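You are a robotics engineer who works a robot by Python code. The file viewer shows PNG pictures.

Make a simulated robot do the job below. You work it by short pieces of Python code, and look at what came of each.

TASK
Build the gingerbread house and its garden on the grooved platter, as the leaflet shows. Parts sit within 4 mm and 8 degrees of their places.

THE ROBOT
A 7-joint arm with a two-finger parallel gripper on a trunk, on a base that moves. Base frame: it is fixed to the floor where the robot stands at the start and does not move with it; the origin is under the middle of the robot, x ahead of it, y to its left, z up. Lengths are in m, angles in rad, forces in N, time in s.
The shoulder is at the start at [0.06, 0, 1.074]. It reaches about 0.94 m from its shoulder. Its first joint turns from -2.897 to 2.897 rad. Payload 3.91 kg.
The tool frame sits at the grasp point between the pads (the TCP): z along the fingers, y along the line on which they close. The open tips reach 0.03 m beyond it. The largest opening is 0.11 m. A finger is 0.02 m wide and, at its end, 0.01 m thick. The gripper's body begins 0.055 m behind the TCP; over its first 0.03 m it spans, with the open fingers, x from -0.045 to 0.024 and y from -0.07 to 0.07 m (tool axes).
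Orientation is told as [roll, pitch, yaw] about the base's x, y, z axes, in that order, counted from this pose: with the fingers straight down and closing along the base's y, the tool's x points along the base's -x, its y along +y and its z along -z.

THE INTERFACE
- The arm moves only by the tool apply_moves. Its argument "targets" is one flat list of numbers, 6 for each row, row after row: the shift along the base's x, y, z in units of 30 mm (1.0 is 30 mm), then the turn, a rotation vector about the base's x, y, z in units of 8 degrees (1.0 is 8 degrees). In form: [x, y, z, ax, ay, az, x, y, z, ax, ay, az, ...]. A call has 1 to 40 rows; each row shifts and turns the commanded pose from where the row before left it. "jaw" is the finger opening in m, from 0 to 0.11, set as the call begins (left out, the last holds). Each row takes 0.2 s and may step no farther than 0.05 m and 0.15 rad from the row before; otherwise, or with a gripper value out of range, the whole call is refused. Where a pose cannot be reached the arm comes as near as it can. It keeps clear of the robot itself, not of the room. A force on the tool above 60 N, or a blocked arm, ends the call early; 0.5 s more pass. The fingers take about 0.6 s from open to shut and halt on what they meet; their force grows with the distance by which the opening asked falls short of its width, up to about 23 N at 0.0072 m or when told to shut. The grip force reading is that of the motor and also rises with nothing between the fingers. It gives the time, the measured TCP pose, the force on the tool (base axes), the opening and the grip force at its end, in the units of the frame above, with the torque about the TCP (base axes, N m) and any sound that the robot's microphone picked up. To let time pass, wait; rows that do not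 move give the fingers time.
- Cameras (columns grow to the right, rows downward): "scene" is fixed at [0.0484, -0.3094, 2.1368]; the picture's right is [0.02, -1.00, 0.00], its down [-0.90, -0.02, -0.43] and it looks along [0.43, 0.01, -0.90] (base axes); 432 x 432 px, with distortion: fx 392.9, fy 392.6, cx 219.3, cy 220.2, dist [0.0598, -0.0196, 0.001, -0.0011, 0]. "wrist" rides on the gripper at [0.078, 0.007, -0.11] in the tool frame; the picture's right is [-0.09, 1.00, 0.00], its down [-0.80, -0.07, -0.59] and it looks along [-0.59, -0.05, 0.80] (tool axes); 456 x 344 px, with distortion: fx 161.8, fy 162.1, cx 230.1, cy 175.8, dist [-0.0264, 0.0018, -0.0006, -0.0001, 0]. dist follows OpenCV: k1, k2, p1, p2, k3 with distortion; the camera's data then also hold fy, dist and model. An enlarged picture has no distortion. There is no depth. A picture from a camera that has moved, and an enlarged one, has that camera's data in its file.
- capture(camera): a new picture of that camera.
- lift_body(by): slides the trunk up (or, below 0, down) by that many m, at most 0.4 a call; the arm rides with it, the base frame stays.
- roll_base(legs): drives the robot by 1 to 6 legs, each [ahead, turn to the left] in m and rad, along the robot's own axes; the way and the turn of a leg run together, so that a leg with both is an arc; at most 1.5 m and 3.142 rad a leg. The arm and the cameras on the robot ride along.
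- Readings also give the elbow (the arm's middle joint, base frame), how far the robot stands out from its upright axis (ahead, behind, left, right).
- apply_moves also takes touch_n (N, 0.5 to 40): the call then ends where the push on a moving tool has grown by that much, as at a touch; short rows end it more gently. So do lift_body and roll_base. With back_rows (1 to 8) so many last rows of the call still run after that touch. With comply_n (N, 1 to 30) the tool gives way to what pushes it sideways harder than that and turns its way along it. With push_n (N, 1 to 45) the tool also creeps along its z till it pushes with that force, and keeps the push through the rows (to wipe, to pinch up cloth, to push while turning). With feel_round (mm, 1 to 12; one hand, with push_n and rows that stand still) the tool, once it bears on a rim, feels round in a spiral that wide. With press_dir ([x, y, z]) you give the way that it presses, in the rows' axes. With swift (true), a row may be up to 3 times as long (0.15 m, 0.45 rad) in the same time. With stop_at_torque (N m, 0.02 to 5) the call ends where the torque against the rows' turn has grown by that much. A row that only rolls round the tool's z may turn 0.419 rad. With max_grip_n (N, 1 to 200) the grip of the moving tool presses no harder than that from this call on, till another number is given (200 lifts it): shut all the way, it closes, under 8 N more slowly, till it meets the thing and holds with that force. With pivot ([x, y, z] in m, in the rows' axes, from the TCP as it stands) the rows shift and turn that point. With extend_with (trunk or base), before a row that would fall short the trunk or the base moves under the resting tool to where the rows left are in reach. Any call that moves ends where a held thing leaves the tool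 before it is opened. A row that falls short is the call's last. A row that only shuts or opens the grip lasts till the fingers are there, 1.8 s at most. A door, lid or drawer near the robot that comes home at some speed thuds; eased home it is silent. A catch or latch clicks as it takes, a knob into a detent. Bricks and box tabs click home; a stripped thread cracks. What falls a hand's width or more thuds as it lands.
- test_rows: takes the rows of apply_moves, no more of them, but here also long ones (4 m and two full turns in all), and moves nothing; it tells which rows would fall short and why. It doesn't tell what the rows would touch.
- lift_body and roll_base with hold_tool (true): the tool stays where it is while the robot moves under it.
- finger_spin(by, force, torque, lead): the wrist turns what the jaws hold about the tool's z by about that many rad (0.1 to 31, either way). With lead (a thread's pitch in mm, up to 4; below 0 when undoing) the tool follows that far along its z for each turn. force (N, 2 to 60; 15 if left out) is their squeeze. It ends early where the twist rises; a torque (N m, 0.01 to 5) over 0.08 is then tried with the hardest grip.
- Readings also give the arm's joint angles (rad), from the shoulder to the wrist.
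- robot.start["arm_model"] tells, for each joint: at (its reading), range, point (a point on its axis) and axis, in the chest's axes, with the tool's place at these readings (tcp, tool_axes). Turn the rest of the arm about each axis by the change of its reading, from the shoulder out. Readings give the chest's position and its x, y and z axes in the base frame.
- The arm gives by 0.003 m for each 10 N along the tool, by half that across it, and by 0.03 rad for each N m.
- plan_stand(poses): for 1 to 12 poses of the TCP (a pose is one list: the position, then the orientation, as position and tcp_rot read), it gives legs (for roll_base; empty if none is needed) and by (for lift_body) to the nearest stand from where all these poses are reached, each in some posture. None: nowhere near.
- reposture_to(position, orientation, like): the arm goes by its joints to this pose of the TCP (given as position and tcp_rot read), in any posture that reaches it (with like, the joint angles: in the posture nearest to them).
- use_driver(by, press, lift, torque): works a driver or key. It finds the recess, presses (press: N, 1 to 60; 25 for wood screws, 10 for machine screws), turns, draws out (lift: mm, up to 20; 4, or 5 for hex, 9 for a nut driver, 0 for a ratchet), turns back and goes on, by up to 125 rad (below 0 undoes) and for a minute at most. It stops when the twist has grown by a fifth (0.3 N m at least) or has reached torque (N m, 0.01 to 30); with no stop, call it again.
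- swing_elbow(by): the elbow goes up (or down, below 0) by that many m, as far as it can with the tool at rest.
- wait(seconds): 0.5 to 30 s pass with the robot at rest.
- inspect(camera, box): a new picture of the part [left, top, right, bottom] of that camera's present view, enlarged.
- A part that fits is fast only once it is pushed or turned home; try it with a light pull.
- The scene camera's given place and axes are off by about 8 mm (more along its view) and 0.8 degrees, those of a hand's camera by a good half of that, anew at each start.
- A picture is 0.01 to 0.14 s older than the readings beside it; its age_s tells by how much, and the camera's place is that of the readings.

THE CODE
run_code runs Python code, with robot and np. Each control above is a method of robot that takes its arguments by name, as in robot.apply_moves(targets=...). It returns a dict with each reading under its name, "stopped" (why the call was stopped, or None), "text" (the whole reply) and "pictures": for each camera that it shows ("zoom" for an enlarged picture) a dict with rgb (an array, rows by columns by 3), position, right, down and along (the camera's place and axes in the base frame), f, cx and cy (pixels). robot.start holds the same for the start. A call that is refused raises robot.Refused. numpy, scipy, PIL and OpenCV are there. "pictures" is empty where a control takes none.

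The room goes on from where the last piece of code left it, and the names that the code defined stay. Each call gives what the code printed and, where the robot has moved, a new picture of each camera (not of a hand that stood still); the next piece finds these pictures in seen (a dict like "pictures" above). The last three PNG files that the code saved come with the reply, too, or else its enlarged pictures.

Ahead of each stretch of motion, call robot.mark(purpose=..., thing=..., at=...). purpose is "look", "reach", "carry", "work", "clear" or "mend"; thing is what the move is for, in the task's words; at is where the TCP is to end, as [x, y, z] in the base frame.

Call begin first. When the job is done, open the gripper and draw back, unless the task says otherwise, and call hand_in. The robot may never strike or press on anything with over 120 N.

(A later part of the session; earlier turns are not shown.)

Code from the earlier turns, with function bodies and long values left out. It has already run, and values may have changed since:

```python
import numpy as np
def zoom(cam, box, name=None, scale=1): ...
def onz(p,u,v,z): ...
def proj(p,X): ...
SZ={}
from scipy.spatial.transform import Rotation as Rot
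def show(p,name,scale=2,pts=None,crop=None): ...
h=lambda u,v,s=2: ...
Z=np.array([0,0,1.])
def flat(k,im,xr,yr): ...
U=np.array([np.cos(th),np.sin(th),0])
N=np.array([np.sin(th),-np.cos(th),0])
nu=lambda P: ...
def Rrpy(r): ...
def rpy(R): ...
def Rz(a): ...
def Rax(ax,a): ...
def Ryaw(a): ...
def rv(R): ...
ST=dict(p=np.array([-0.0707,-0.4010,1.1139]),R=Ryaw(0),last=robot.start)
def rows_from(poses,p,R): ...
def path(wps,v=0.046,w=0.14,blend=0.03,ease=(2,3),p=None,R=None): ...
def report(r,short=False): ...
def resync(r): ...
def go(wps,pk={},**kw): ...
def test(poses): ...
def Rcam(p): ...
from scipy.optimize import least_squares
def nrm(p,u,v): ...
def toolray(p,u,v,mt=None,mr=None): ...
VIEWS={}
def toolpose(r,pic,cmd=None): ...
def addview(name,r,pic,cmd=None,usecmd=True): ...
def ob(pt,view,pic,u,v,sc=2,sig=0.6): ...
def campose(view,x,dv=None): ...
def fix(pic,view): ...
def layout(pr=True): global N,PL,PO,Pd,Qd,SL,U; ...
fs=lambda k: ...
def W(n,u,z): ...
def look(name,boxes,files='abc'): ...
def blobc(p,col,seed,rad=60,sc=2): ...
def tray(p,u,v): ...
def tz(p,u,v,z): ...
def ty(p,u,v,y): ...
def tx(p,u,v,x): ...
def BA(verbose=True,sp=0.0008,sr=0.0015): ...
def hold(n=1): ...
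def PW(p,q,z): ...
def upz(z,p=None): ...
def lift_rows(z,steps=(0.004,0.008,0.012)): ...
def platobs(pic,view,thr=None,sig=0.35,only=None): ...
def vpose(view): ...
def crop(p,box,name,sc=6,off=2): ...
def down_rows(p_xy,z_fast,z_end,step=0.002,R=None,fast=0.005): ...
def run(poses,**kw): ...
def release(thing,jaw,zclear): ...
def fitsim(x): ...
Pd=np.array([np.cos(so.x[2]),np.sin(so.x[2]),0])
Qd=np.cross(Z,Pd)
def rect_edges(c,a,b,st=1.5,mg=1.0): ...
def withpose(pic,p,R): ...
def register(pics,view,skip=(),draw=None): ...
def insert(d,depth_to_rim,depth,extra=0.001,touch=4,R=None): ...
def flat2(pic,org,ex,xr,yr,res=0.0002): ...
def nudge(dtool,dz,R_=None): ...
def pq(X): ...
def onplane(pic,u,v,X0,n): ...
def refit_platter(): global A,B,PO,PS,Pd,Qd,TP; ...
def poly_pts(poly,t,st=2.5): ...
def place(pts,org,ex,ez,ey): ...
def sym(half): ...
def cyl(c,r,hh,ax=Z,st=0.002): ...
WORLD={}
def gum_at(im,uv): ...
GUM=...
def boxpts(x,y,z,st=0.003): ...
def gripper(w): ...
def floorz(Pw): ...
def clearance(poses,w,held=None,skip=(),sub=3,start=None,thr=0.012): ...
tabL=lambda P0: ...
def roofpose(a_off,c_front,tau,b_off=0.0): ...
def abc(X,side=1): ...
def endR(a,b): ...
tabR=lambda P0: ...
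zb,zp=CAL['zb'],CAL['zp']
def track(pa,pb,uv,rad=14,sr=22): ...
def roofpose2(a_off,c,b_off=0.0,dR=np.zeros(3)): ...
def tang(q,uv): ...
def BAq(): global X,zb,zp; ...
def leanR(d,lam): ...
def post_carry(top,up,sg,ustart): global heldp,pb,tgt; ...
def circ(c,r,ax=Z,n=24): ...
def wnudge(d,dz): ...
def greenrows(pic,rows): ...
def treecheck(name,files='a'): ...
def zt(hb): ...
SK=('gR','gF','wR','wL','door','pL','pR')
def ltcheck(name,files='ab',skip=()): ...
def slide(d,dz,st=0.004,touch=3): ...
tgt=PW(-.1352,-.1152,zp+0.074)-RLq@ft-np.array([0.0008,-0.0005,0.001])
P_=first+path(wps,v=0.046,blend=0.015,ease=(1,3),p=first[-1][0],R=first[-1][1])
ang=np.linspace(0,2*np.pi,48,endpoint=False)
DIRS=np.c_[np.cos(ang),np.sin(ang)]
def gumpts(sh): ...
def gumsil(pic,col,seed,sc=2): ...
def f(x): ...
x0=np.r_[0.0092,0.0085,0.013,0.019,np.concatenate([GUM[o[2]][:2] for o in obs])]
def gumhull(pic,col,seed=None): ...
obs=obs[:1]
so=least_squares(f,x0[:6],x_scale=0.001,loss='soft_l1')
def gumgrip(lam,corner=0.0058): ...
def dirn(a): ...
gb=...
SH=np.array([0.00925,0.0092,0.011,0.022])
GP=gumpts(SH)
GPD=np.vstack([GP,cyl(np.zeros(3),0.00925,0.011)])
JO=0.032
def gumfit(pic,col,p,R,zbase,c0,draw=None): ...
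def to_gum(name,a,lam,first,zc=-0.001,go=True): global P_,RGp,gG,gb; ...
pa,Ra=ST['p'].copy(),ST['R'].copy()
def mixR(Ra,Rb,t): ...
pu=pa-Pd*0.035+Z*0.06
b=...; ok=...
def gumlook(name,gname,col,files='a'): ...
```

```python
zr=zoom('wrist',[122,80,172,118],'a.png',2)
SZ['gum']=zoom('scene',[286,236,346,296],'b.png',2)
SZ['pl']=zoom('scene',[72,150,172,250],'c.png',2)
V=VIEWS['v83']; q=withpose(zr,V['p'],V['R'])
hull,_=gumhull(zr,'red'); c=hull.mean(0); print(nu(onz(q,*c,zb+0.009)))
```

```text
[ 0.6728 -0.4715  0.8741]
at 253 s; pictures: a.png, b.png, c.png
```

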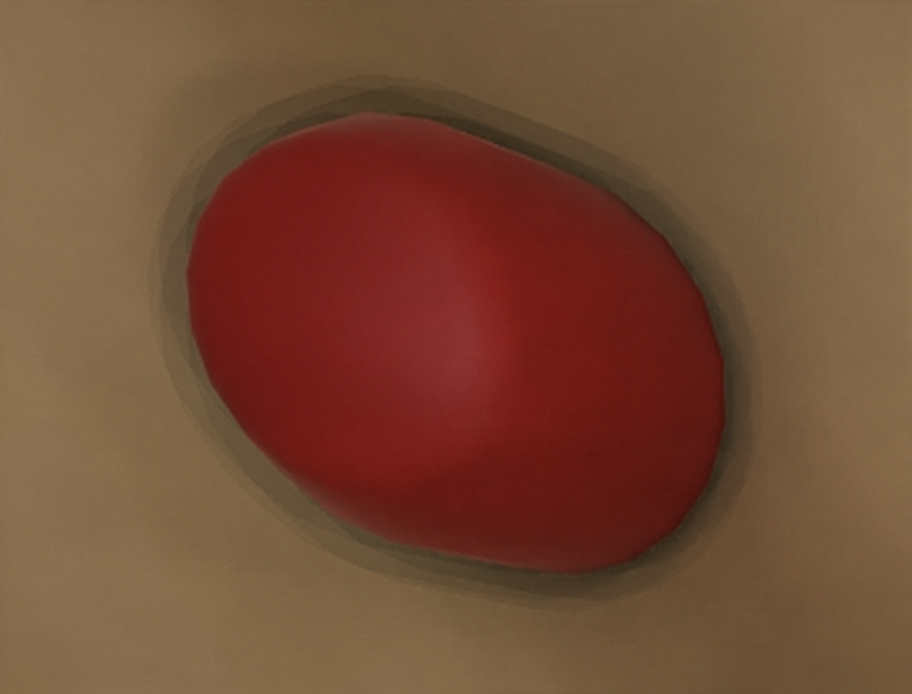

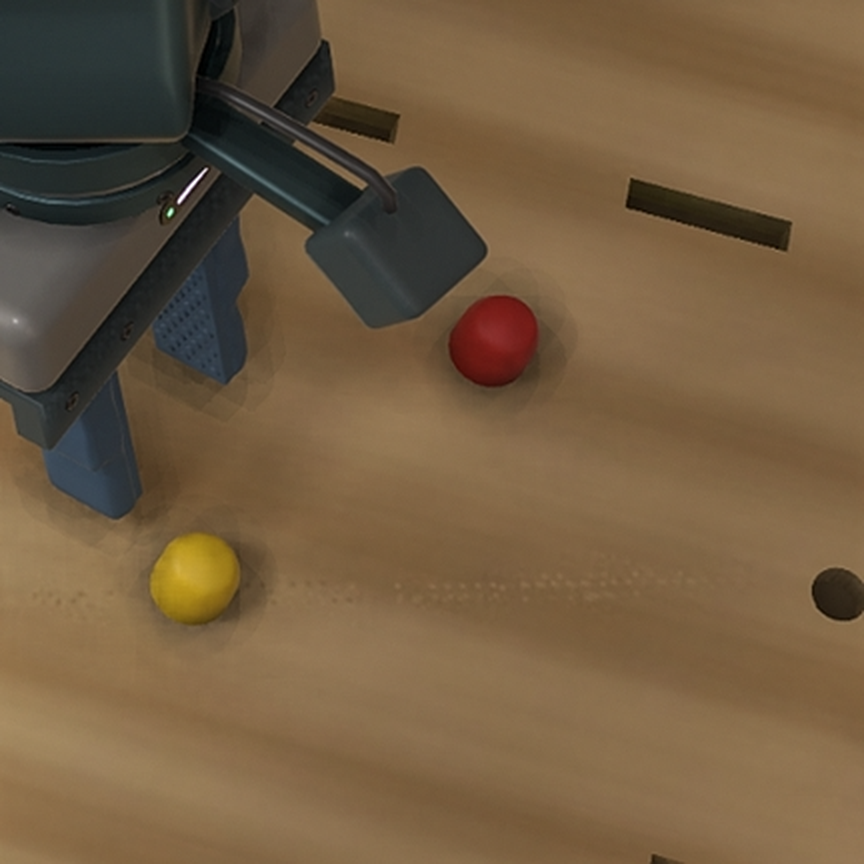

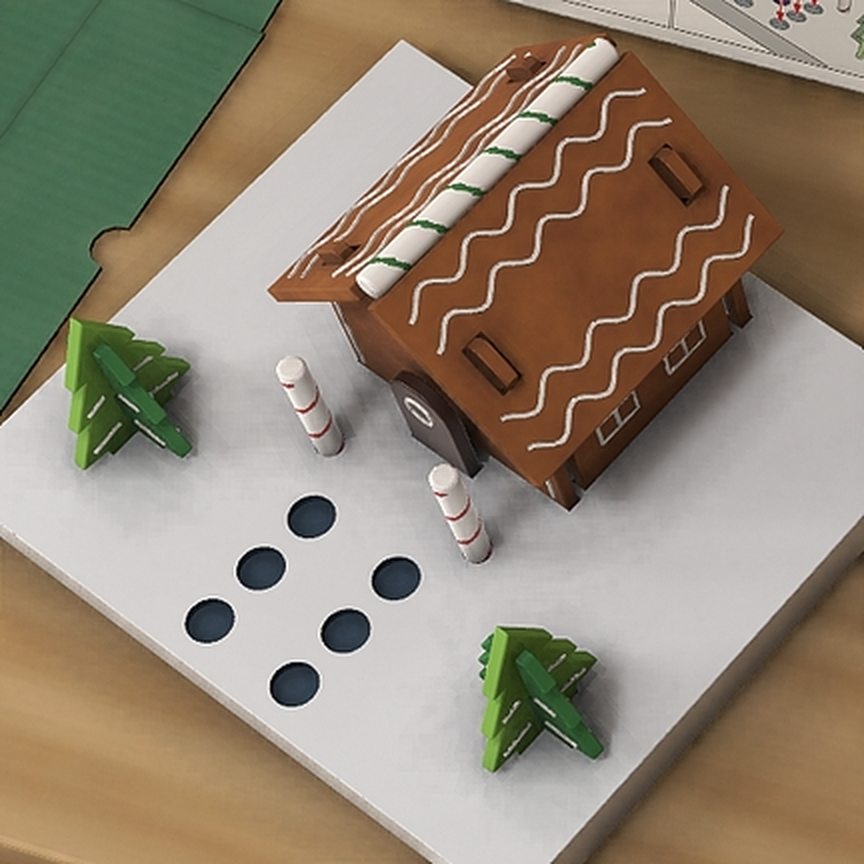

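```python
c0=W(0.6728,-0.4715,zb)
c=gumfit(zr,'red',V['p'],V['R'],zb,c0,draw='a.png'); print(nu(c))
def gumfit_q(q,col,zbase,c0,draw=None):
    seed=proj(q,(c0+Z*0.011)[None])[0]; hull,cont=gumhull(q,col,seed); s_=(hull@DIRS.T).max(0)+0.4
    ff=lambda x:(proj(q,GP+np.r_[x,zbase])@DIRS.T).max(0)-s_
    so=least_squares(ff,c0[:2],x_scale=0.001,loss='cauchy',f_scale=1.0); c=np.r_[so.x,zbase]
    print('gum fit res px',round(np.median(np.abs(so.fun)),2),round(np.abs(so.fun).max(),1))
    if draw:
        uv=proj(q,GP+c); show(q,draw,2,uv[(uv@DIRS.T).argmax(0)])
    return c
cs=gumfit_q(fs('gum'),'red',zb,c0,'b.png'); print(nu(cs))
cy=gumfit_q(fs('gum'),'yellow',zb,GUM['yel1']); print(nu(cy),nu(GUM['yel1']))
zy=zoom('wrist',[230,93,280,131]); cy2=gumfit(zy,'yellow',V['p'],V['R'],zb,GUM['yel1'],'c.png'); print(nu(cy2))
for pp,RR in P_[-6:]: print(np.round(nu(pp),4))
```

```text
gum fit res px 0.68 2.2
[ 0.6727 -0.4705  0.8651]
gum fit res px 0.14 1.1
[ 0.675  -0.473   0.8651]
gum fit res px 0.77 2.9
[ 0.5974 -0.4173  0.8651] [ 0.5971 -0.4177  0.8651]
gum fit res px 1.98 18.3
[ 0.5964 -0.4179  0.8651]
[ 0.654  -0.2722  0.9595]
[ 0.6478 -0.3149  0.953 ]
[ 0.6409 -0.3584  0.9463]
[ 0.6366 -0.3834  0.9336]
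[ 0.6352 -0.3875  0.9125]
[ 0.6345 -0.3892  0.9015]
at 253 s; pictures: a.png, b.png, c.png
```

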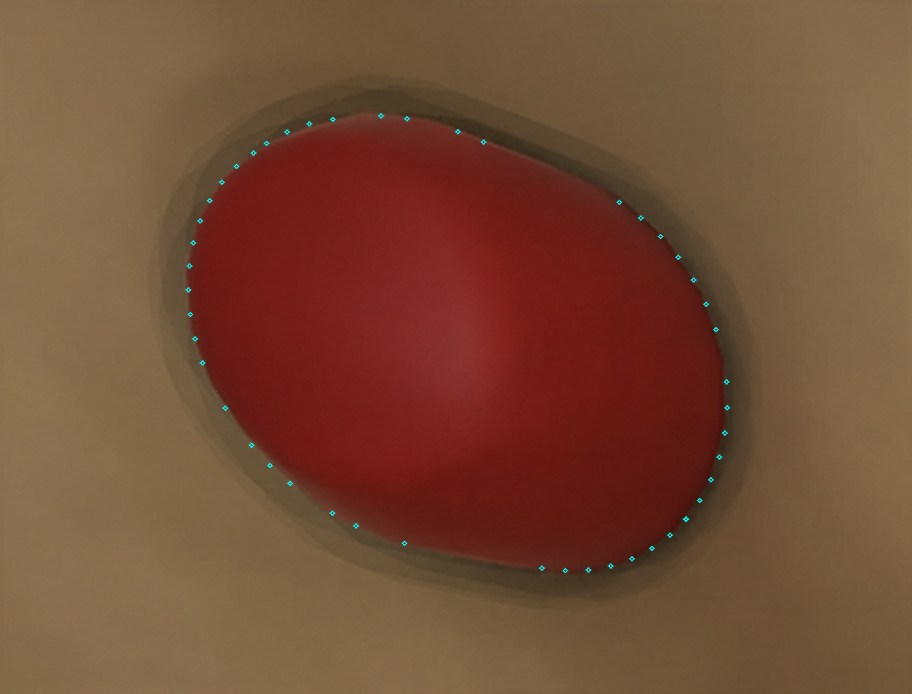

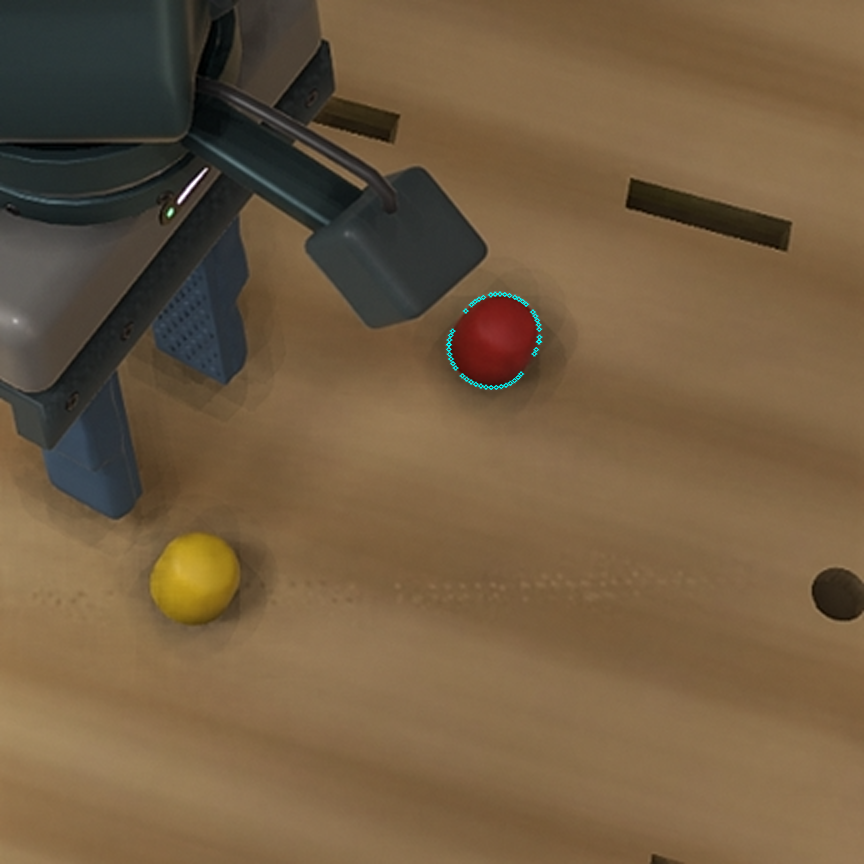

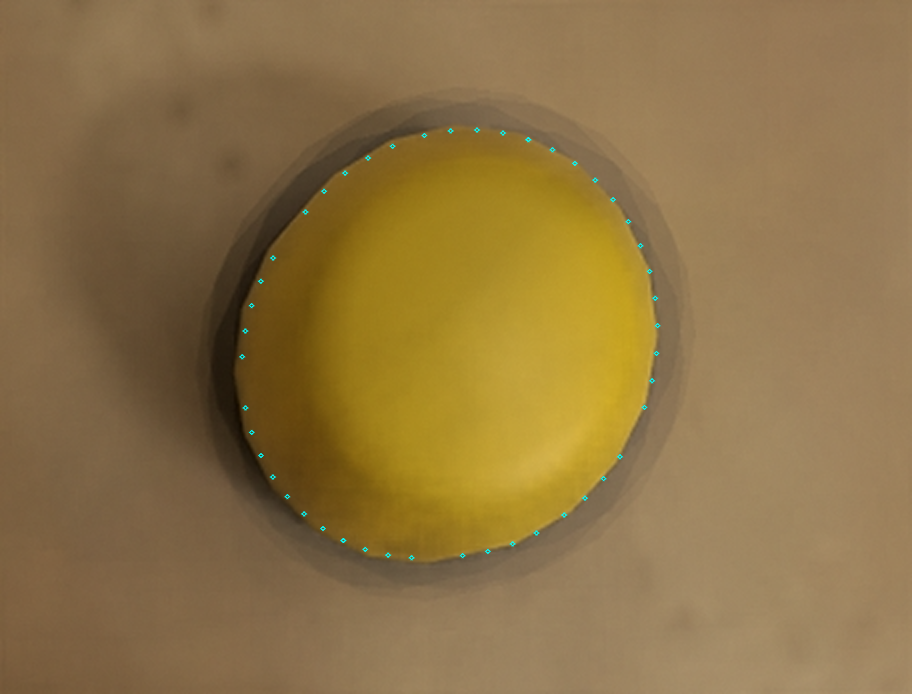

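```python
GUM['red1']=W(0.6738,-0.4717,zb); WORLD['red1']=GPD+GUM['red1']
def gumtarget(name,a,lam,zc=-0.0015):
    global gb,RGp,gG,pre
    l=np.radians(lam); RGp=leanR(dirn(a),l); gb=gumgrip(l,0.0055); gG=GUM[name]-RGp@gb+Z*zc+np.array([0.0003,0.0012,0])
    pre=gG+Z*0.032
gumtarget('red1',-112,19)
pa,Ra=ST['p'].copy(),ST['R'].copy()
P_=path([(pa+Z*0.038,Ra),(pre+Z*0.006,RGp),(pre,RGp)],v=0.032,blend=0.008,ease=(1,2))
b=clearance(P_,JO); t=test(P_); print(t['text'][:200])
robot.mark(purpose='mend',thing='red gumdrop',at=list(gG))
r=run(P_)
def gumlook(name,gname,col,box=(195,95,265,148)):
    pics=look(name,{'g':list(box)},'')
    V=VIEWS[name]; c=gumfit(pics['g'],col,V['p'],V['R'],zb,GUM[gname],draw='a.png')
    g=V['R'].T@(c-V['p']); corner=(V['p']+V['R']@[-0.01,0,0.0303])[2]-zb
    need=c-V['R']@gb-V['p']
    print('gumdrop base in tool',np.round(g*1000,2),'wanted',np.round(gb*1000,2),'corner height',round(corner*1000,1),'| shift',np.round((c-GUM[gname])*1000,1),'need',np.round(need*1000,1))
    return pics,g,need
pics,g,need=gumlook('v84','red1','red',(195,100,265,153))
```

```text
rows 6 | clearance mm (row): fing-floor 9.6 (0), fing-yel1 12.6 (0), fing-red1 20.0 (5)
every row is in reach
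every row is in reach
t 254.4 stop: None | pos [ 0.5326 -0.6247  0.9338] err mm [ 0.5 -0.2  0.8] rot err mrad [ -2.   4. -11.] F [-0.7, -0.4, 0.0] T [0.01, 0.04, 0.02] w 0.0325 0.1
    joint angles: [0.229, 0.733, -0.225, 1.939, -0.38, 0.513, -1.237] | joints allow a turn about the tool's z of: [5.585, -2.269] | chest position: [0.1413, -0.2627, 1.1608]
read [ 0.5 -0.2  0.8] [ -1.5   3.6 -10.6]
fk [-1.4 -1.2  2.4] [ -1.    1.2 -11.3]
cam [ 1.3 -1.   3.1] [  0.2   1.2 -10.3]
cmd [0. 0. 0.] [0. 0. 0.]
gum fit res px 0.41 2.3
gumdrop base in tool [-12.26  -6.68  69.82] wanted [-6.43  0.   37.35] corner height 38.1 | shift [ 2.5 -7.7  0. ] need [  2.1  -8.1 -32.6]
at 254 s; pictures: scene, wrist, a.png
```

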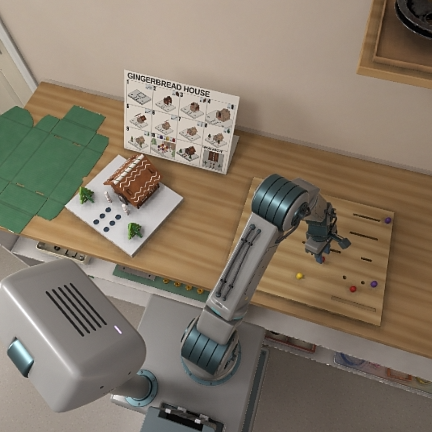

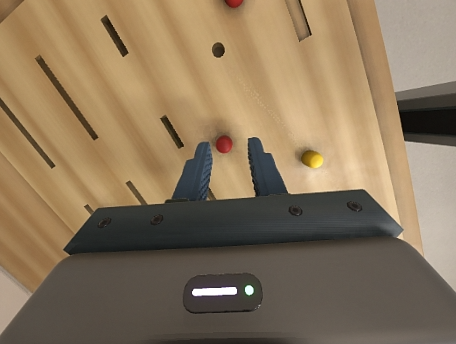

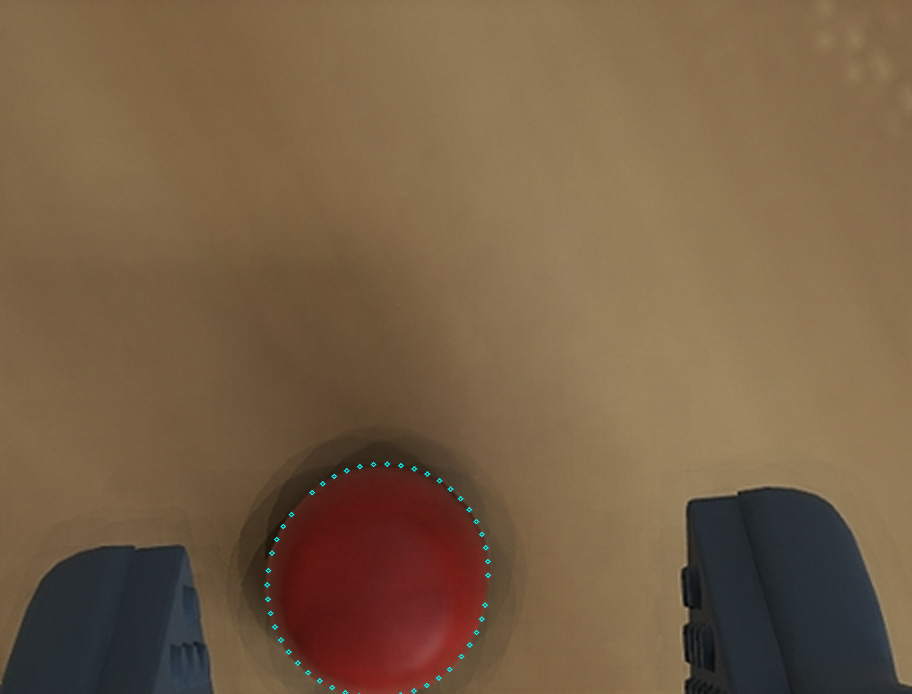

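```python
V=VIEWS['v84']
for i in range(3):
    z_=zoom('wrist',[205,130,243,159],'abc'[i]+'.png' if i<2 else None,2)
    c=gumfit(z_,'red',V['p'],V['R'],zb,GUM['red1']+np.array([0.0025,-0.0077,0])); print(nu(c))
    import time; time.sleep(0.3)
SZ['gum2']=zoom('scene',[302,242,338,278],'c.png',2)
```

```text
gum fit res px 0.81 2.0
[ 0.6782 -0.4784  0.8651]
gum fit res px 0.86 1.9
[ 0.6782 -0.4784  0.8651]
gum fit res px 0.77 2.1
[ 0.6782 -0.4784  0.8651]
at 254 s; pictures: a.png, b.png, c.png
```

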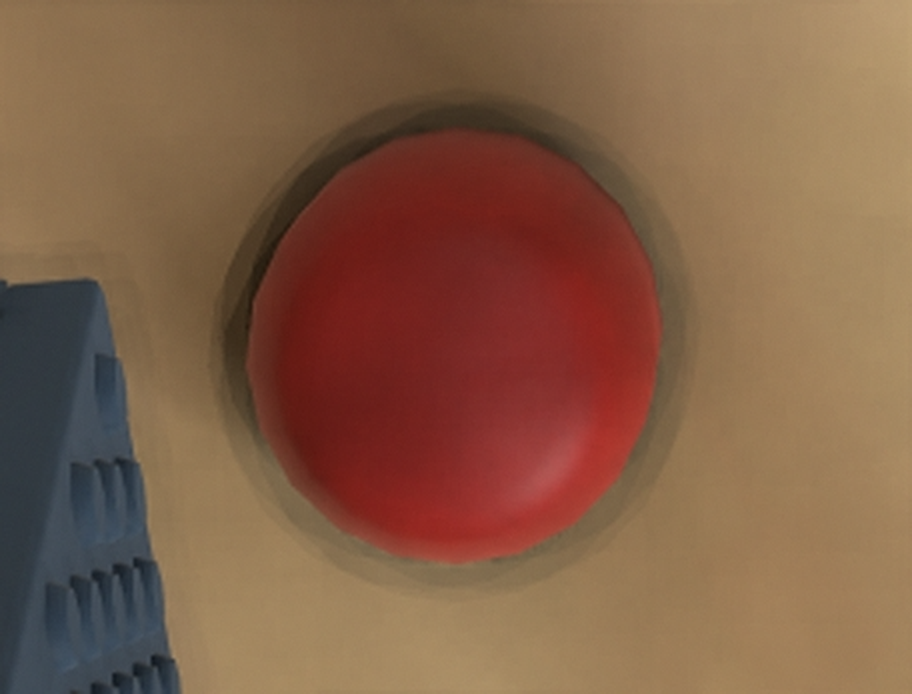

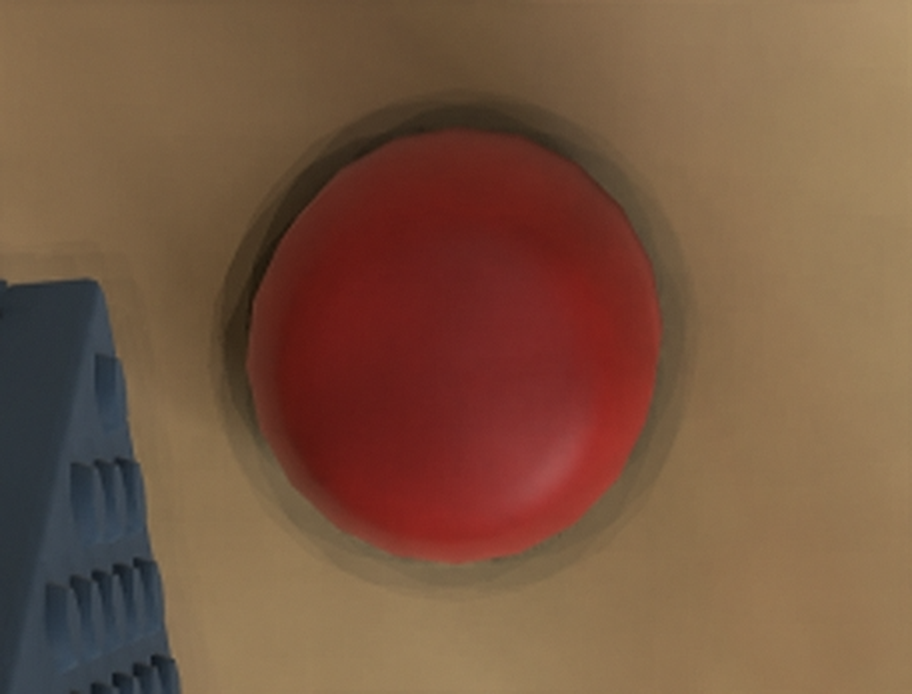

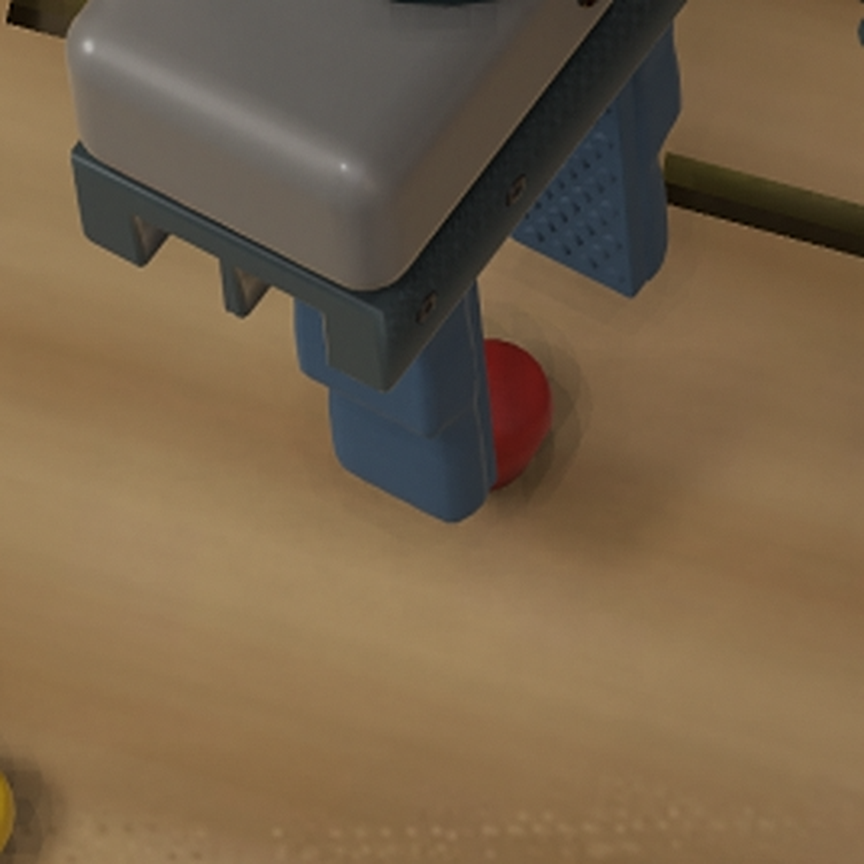

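```python
GUM['red1']=W(0.6782,-0.4784,zb); WORLD['red1']=GPD+GUM['red1']
def gumdown(need):
    pa=ST['p'].copy(); lat=np.r_[need[:2],0]; dz=-need[2]
    return run([(pa+lat*f_-Z*dz*g_,ST['R']) for f_,g_ in ((0.7,0.1),(1,0.3),(1,0.62),(1,0.88),(1,1))])
r=gumdown(need)
pics,g,need=gumlook('v85','red1','red',(195,120,265,173))
```

```text
t 255.7 stop: None | pos [ 0.5349 -0.6321  0.9006] err mm [0.7 0.5 0.2] rot err mrad [ -3.   1. -10.] F [0.5, -1.2, 0.9] T [0.01, -0.02, 0.0] w 0.0325 0.1
    joint angles: [0.236, 0.82, -0.227, 1.901, -0.384, 0.464, -1.22] | joints allow a turn about the tool's z of: [5.411, -2.269] | chest position: [0.1411, -0.2627, 1.1608]
read [0.7 0.5 0.2] [-3.3  1.3 -9.6]
fk [-0.3 -0.5  1.4] [ -2.    1.1 -11.1]
cam [ 2.3 -0.7  0.9] [ -0.4  -0.2 -11.1]
cmd [0. 0. 0.] [0. 0. 0.]
gum fit res px 0.36 3.0
gumdrop base in tool [-4.84  1.64 36.55] wanted [-6.43  0.   37.35] corner height 4.2 | shift [-1.3  0.5  0. ] need [-2.1  0.   1.3]
at 256 s; pictures: scene, wrist, a.png
```

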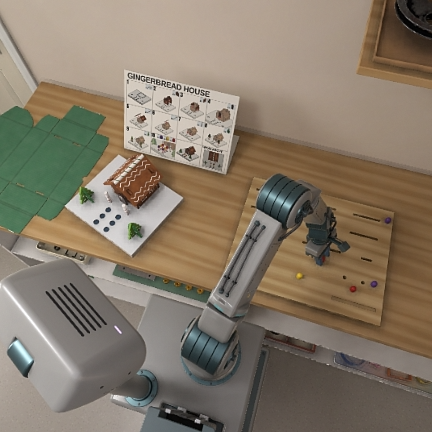

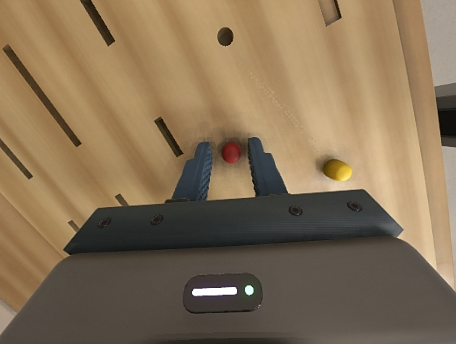

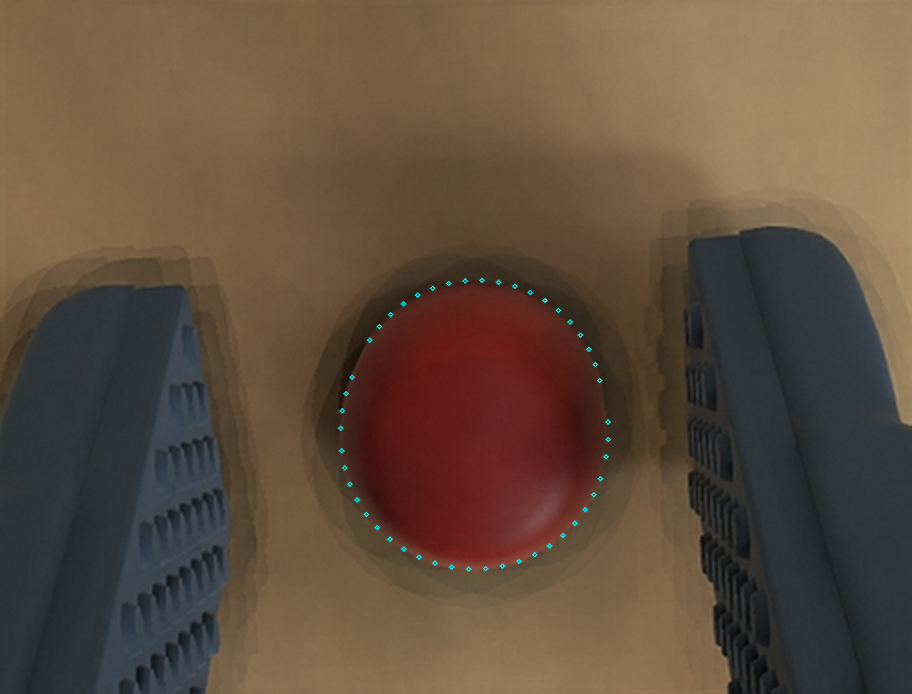

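```python
JG=0.0138
r=run(hold(1),jaw=JG)
pics,g,need=gumlook('v86','red1','red',(200,125,260,178))
```

```text
t 256.5 stop: None | pos [ 0.5368 -0.6344  0.9005] err mm [ 2.6 -1.8  0.1] rot err mrad [ -3.   1. -10.] F [-0.6, 0.1, -0.4] T [-0.02, 0.0, 0.01] w 0.0178 11.5
    mean force: [-0.08, 0.04, 0.0] | joint angles: [0.236, 0.819, -0.229, 1.902, -0.384, 0.461, -1.22] | joints allow a turn about the tool's z of: [5.411, -2.269] | chest position: [0.1411, -0.2627, 1.1608]
read [ 2.6 -1.8  0.1] [-3.3  1.3 -9.6]
fk [-0.6 -1.4  1.8] [ -4.   -1.  -11.7]
cam [ 1.1 -1.6  1.2] [ -1.7   0.1 -11.6]
cmd [0. 0. 0.] [0. 0. 0.]
gum fit res px 0.63 1.9
gumdrop base in tool [-5.13  0.01 36.67] wanted [-6.43  0.   37.35] corner height 4.4 | shift [ 0.3 -1.7  0. ] need [-0.6 -0.8  1.1]
at 257 s; pictures: scene, wrist, a.png
```

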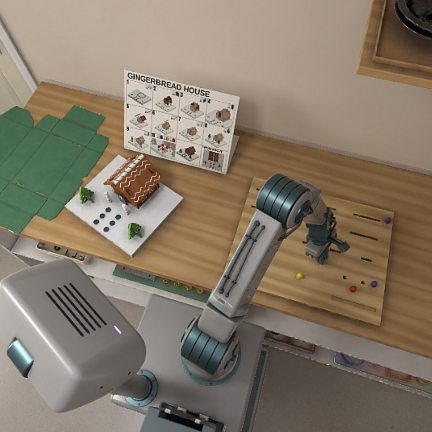

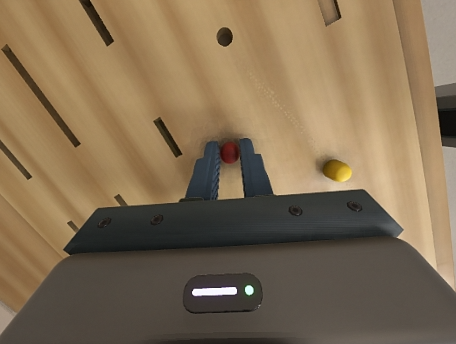

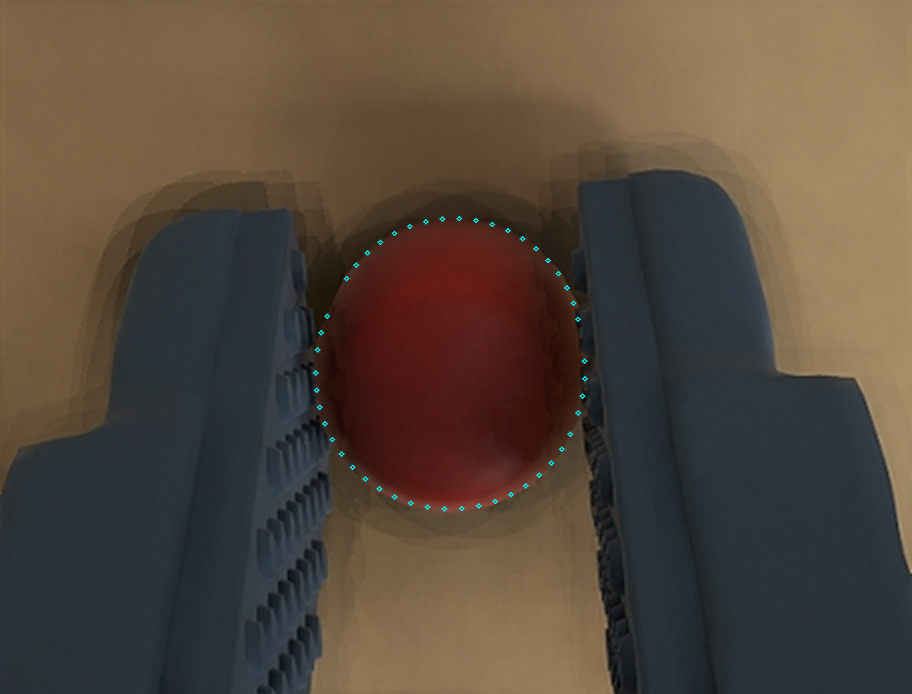

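```python
def gumcarry(name,g,lam,P0,Q0,bias=(0.0015,-0.0004,0.001),via=None,hov=0.004):
    global gq,RGq,tgt,P_,heldg,HOLE
    gq=g.copy(); RGq=leanR(Pd,np.radians(lam)); RG2=Rz(0.011)@RGq; HOLE=(P0,Q0)
    heldg=gq+GPD@RGq
    WORLD.pop(name,None)
    tgt=PW(P0,Q0,zp+hov)-RGq@gq-np.array(bias)
    off=-RGq@gq; pa,Ra=ST['p'].copy(),ST['R'].copy()
    zl=(PW(0,0,zp+0.065)+off)[2]
    wps=[(pa+Z*0.04,Ra)]+(via(pa,Ra,RG2,zl) if via else [(upz(zl,W(0.655,-0.2,0)),mixR(Ra,RG2,0.3))])+[(PW(-.215,-0.14,zp+0.065)+off,mixR(Ra,RG2,0.9)),(PW(-.205,Q0-0.03,zp+0.06)+off,RG2),(PW(min(P0-0.02,-0.165),Q0,zp+0.04)+off,RG2),(tgt+Z*0.014,RG2),(tgt,RG2)]
    P_=path(wps,v=0.046,blend=0.015,ease=(3,7))
    b=clearance(P_,0.018,held=heldg); t=test(P_); print(t['text'][:200])
    return b,'every row is in reach' in t['text'] and 'short' not in t['text']
b,ok=gumcarry('red1',g,19,-.125,.024)
```

```text
rows 26 | clearance mm (row): held-floor 2.8 (0), fing-floor 7.5 (0), fing-postL 13.5 (24), cam-rod 19.6 (25), held-postL 21.3 (24)
every row is in reach
every row is in reach
at 257 s; pictures: scene, wrist
```

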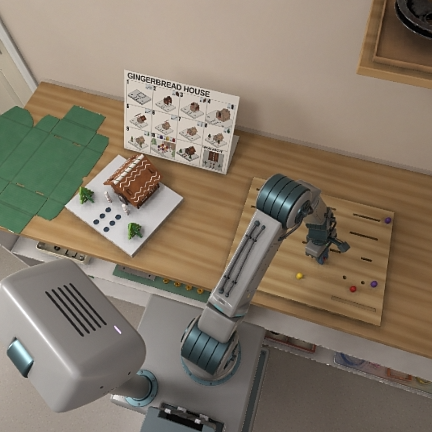

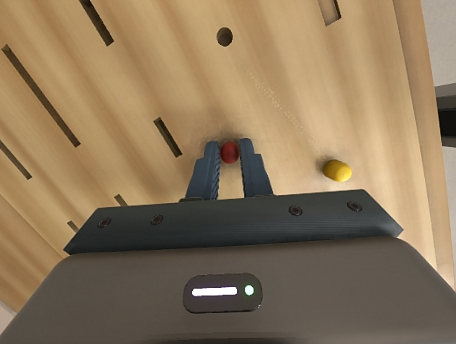

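```python
robot.mark(purpose='carry',thing='red gumdrop',at=list(tgt-Z*0.008))
r=run(P_)
FILLED=[]
def holekey(P0,Q0): return 'd'+('L' if Q0>0 else 'R')+str(int(round((-P0-.125)/.03)))
def gumcheck(name,col,extra_skip=()):
    pics=look(name,{'g':[200,125,260,178],'w':[60,20,400,220],'l':[120,90,230,200],'r':[230,90,340,200],'u':[170,60,290,150]},'')
    p,R=register([pics[k] for k in 'wglru'],name,skip=SK+('tL','tR')+tuple(FILLED)+tuple(extra_skip),draw='c.png')
    c0=p+R@gq; c=gumfit(pics['g'],col,p,R,c0[2],c0)
    q=withpose(pics['g'],p,R); uv=proj(q,GP+c)
    ring=proj(q,np.array([PW(HOLE[0]+.01015*np.cos(a),HOLE[1]+.01015*np.sin(a),zp) for a in ang[::2]]))
    show(pics['g'],'a.png',2,np.vstack([uv[(uv@DIRS.T).argmax(0)][::4],ring]))
    err=PW(*HOLE,c[2])-c
    print('base by grip',pq(c0),'by picture',pq(c),'err P,Q',np.round([err@Pd*1000,err@Qd*1000],2),'corner',round(((p+R@[-0.01,0,0.0303])[2]-zp)*1000,1))
    return pics,err,c[2]-zp
pics,err,hh=gumcheck('v87','red')
```

```text
t 262.1 stop: None | pos [0.687  0.1192 0.9156] err mm [1.  0.6 1.3] rot err mrad [ 3. -0. -8.] F [1.2, 0.1, -0.4] T [-0.02, -0.01, 0.02] w 0.0178 11.1
    joint angles: [-0.934, 1.009, 0.188, 1.374, -0.686, 0.82, -1.278] | joints allow a turn about the tool's z of: [5.236, -1.92] | chest position: [0.1425, -0.2621, 1.1611]
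read [1.  0.6 1.3] [ 3.3 -0.3 -8.1]
fk [ 0.4 -1.1  0.7] [ 3.4 -0.8 -6.4]
cam [2.2 0.3 2.1] [ 7.   1.  -7.3]
cmd [0. 0. 0.] [0. 0. 0.]
reg n 281 med res mm 0.056 dx [-0.19 -1.22  0.34 -0.39  0.07 -0.26  0.01] | actual-cmd [ 1.01 -1.3   1.71] [ 4.2  0.1 -7.5]
gum fit res px 2.21 14.1
base by grip [-124.97   23.13    4.69] by picture [-125.18   22.39    4.69] err P,Q [0.18 1.61] corner 9.1
at 262 s; pictures: scene, wrist, c.png, a.png
```

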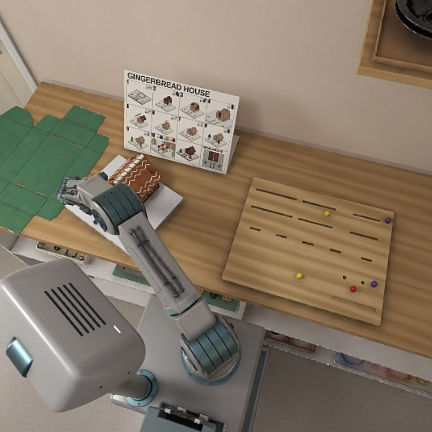

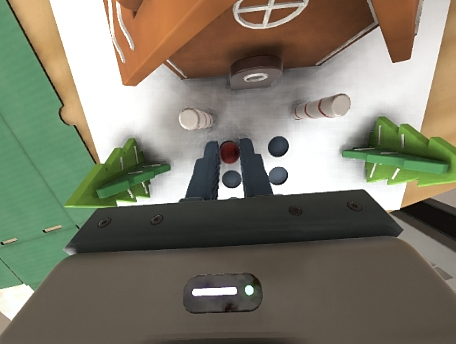

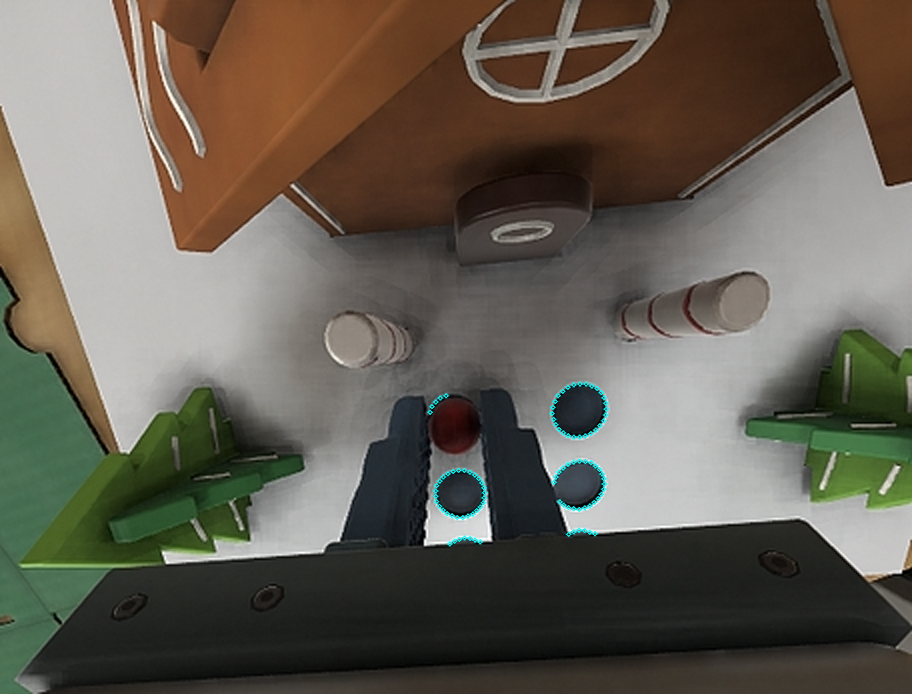

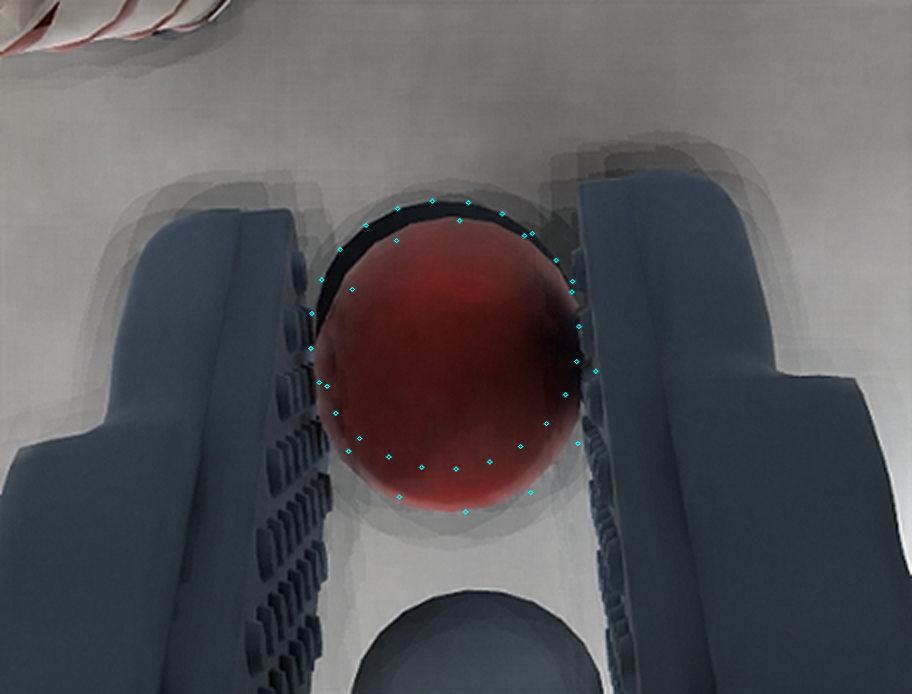

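```python
def gumin(d,hh,depth=0.0042,touch=2.5):
    xy=ST['p']+np.array([d[0],d[1],0]); z0=ST['p'][2]; tot=hh+depth
    ss=[0.001]; 
    while ss[-1]<tot-1e-5: ss.append(min(tot,ss[-1]+0.0022))
    return run([(upz(z0-s_,xy),ST['R']) for s_ in ss],touch_n=touch)
def gumcheck(name,extra_skip=()):
    pics=look(name,{'g':[200,125,260,178],'w':[60,20,400,220],'l':[120,90,230,200],'r':[230,90,340,200],'u':[170,60,290,150]},'')
    p,R=register([pics[k] for k in 'wglru'],name,skip=SK+('tL','tR')+tuple(FILLED)+tuple(extra_skip))
    c=p+R@gq
    q=withpose(pics['g'],p,R); uv=proj(q,GP+c)
    ring=proj(q,np.array([PW(HOLE[0]+.01015*np.cos(a),HOLE[1]+.01015*np.sin(a),zp) for a in ang[::2]]))
    show(pics['g'],'a.png',2,np.vstack([uv[(uv@DIRS.T).argmax(0)][::3],ring]))
    err=PW(*HOLE,c[2])-c
    print('base',pq(c),'err P,Q',np.round([err@Pd*1000,err@Qd*1000],2),'corner',round(((p+R@[-0.01,0,0.0303])[2]-zp)*1000,1))
    return pics,err,c[2]-zp
r=gumin(0.0007*Qd,0.0047)
pics,err,hh=gumcheck('v88')
```

```text
t 263.6 stop: stopped in row 5: the force on the tool changed by as much as was asked; the commanded pose now lies on the row's line, as far along as the tool got | pos [0.6875 0.1186 0.9106] err mm [ 1.1 -0.6  1.3] rot err mrad [ 5. -1. -7.] F [-0.1, 0.4, -0.6] T [-0.04, 0.0, 0.01] w 0.0178 11.3
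read [ 1.1 -0.6  1.3] [ 4.8 -1.3 -7.4]
fk [ 1.7 -0.2  1.3] [ 5.3 -2.  -7.2]
cam [2.8 1.6 1.3] [ 5.7 -0.1 -7.2]
cmd [0. 0. 0.] [0. 0. 0.]
reg n 236 med res mm 0.064 dx [-0.88 -0.37 -0.12 -0.32  0.65 -0.71  0.04] | actual-cmd [ 0.99 -0.09  1.19] [ 4.9 -0.5 -8. ]
base [-125.68   24.84   -0.83] err P,Q [ 0.68 -0.84] corner 3.6
at 264 s; pictures: scene, wrist, a.png
```

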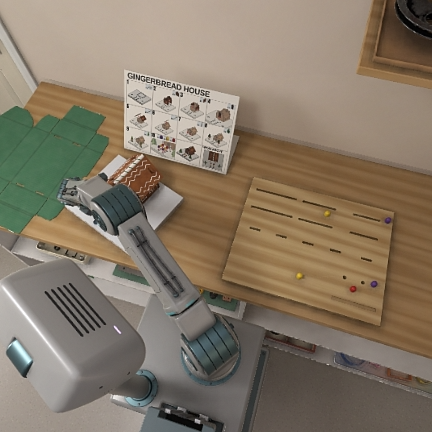

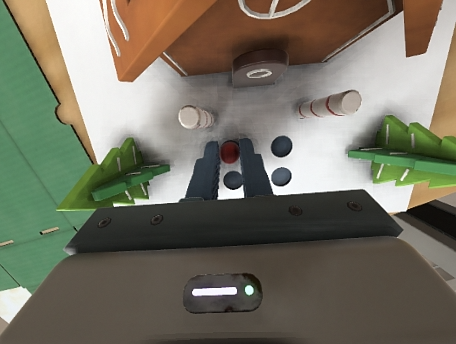

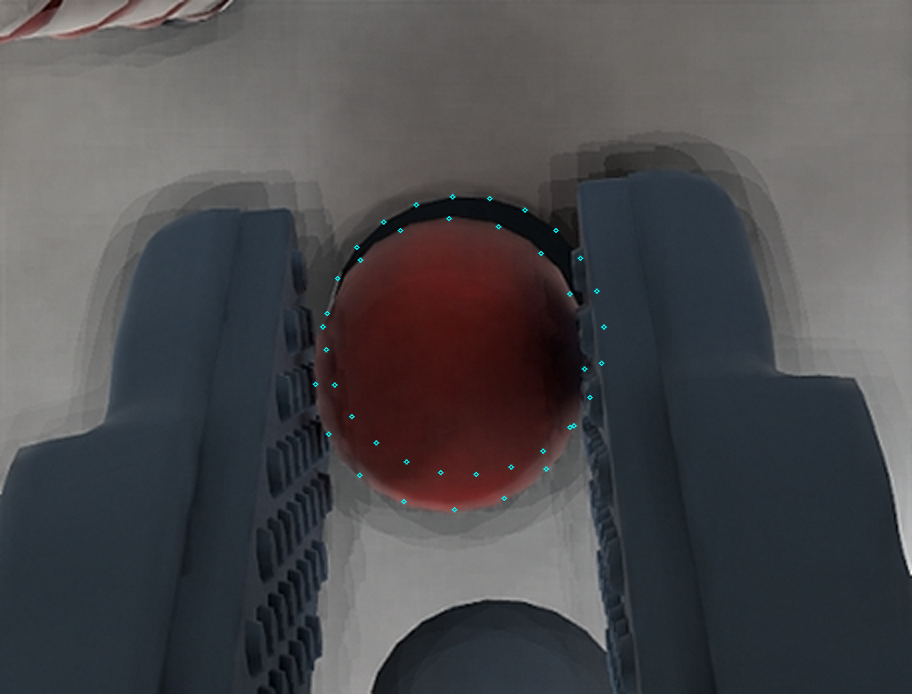

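```python
d=0.0005*Pd-0.0005*Qd; xy=ST['p']+d; z0=ST['p'][2]
r=run([(upz(z0+0.0004,xy),ST['R']),(upz(z0-0.0008,xy),ST['R']),(upz(z0-0.0022,xy),ST['R']),(upz(z0-0.0035,xy),ST['R'])],touch_n=2.5)
pics,err,hh=gumcheck('v89')
```

```text
t 265.2 stop: stopped in row 4: the force on the tool changed by as much as was asked; the commanded pose now lies on the row's line, as far along as the tool got | pos [0.6883 0.1174 0.9076] err mm [ 1.8 -1.1  1.3] rot err mrad [ 3. -0. -8.] F [0.3, 0.3, 1.4] T [-0.02, 0.04, 0.0] w 0.0178 11.4
read [ 1.8 -1.1  1.3] [ 3.3 -0.3 -8.1]
fk [ 1.2 -0.8  1.2] [ 3.9 -0.6 -7.9]
cam [2.4 0.1 0.8] [ 6.4 -0.2 -7.2]
cmd [0. 0. 0.] [0. 0. 0.]
reg n 210 med res mm 0.055 dx [-0.71  0.02  0.26 -0.08  0.12  0.2  -0.02] | actual-cmd [ 1.08 -0.58  1.35] [ 4.4 -0.2 -7.5]
base [-124.83   23.98   -3.66] err P,Q [-0.17  0.02] corner 0.8
at 265 s; pictures: scene, wrist, a.png
```

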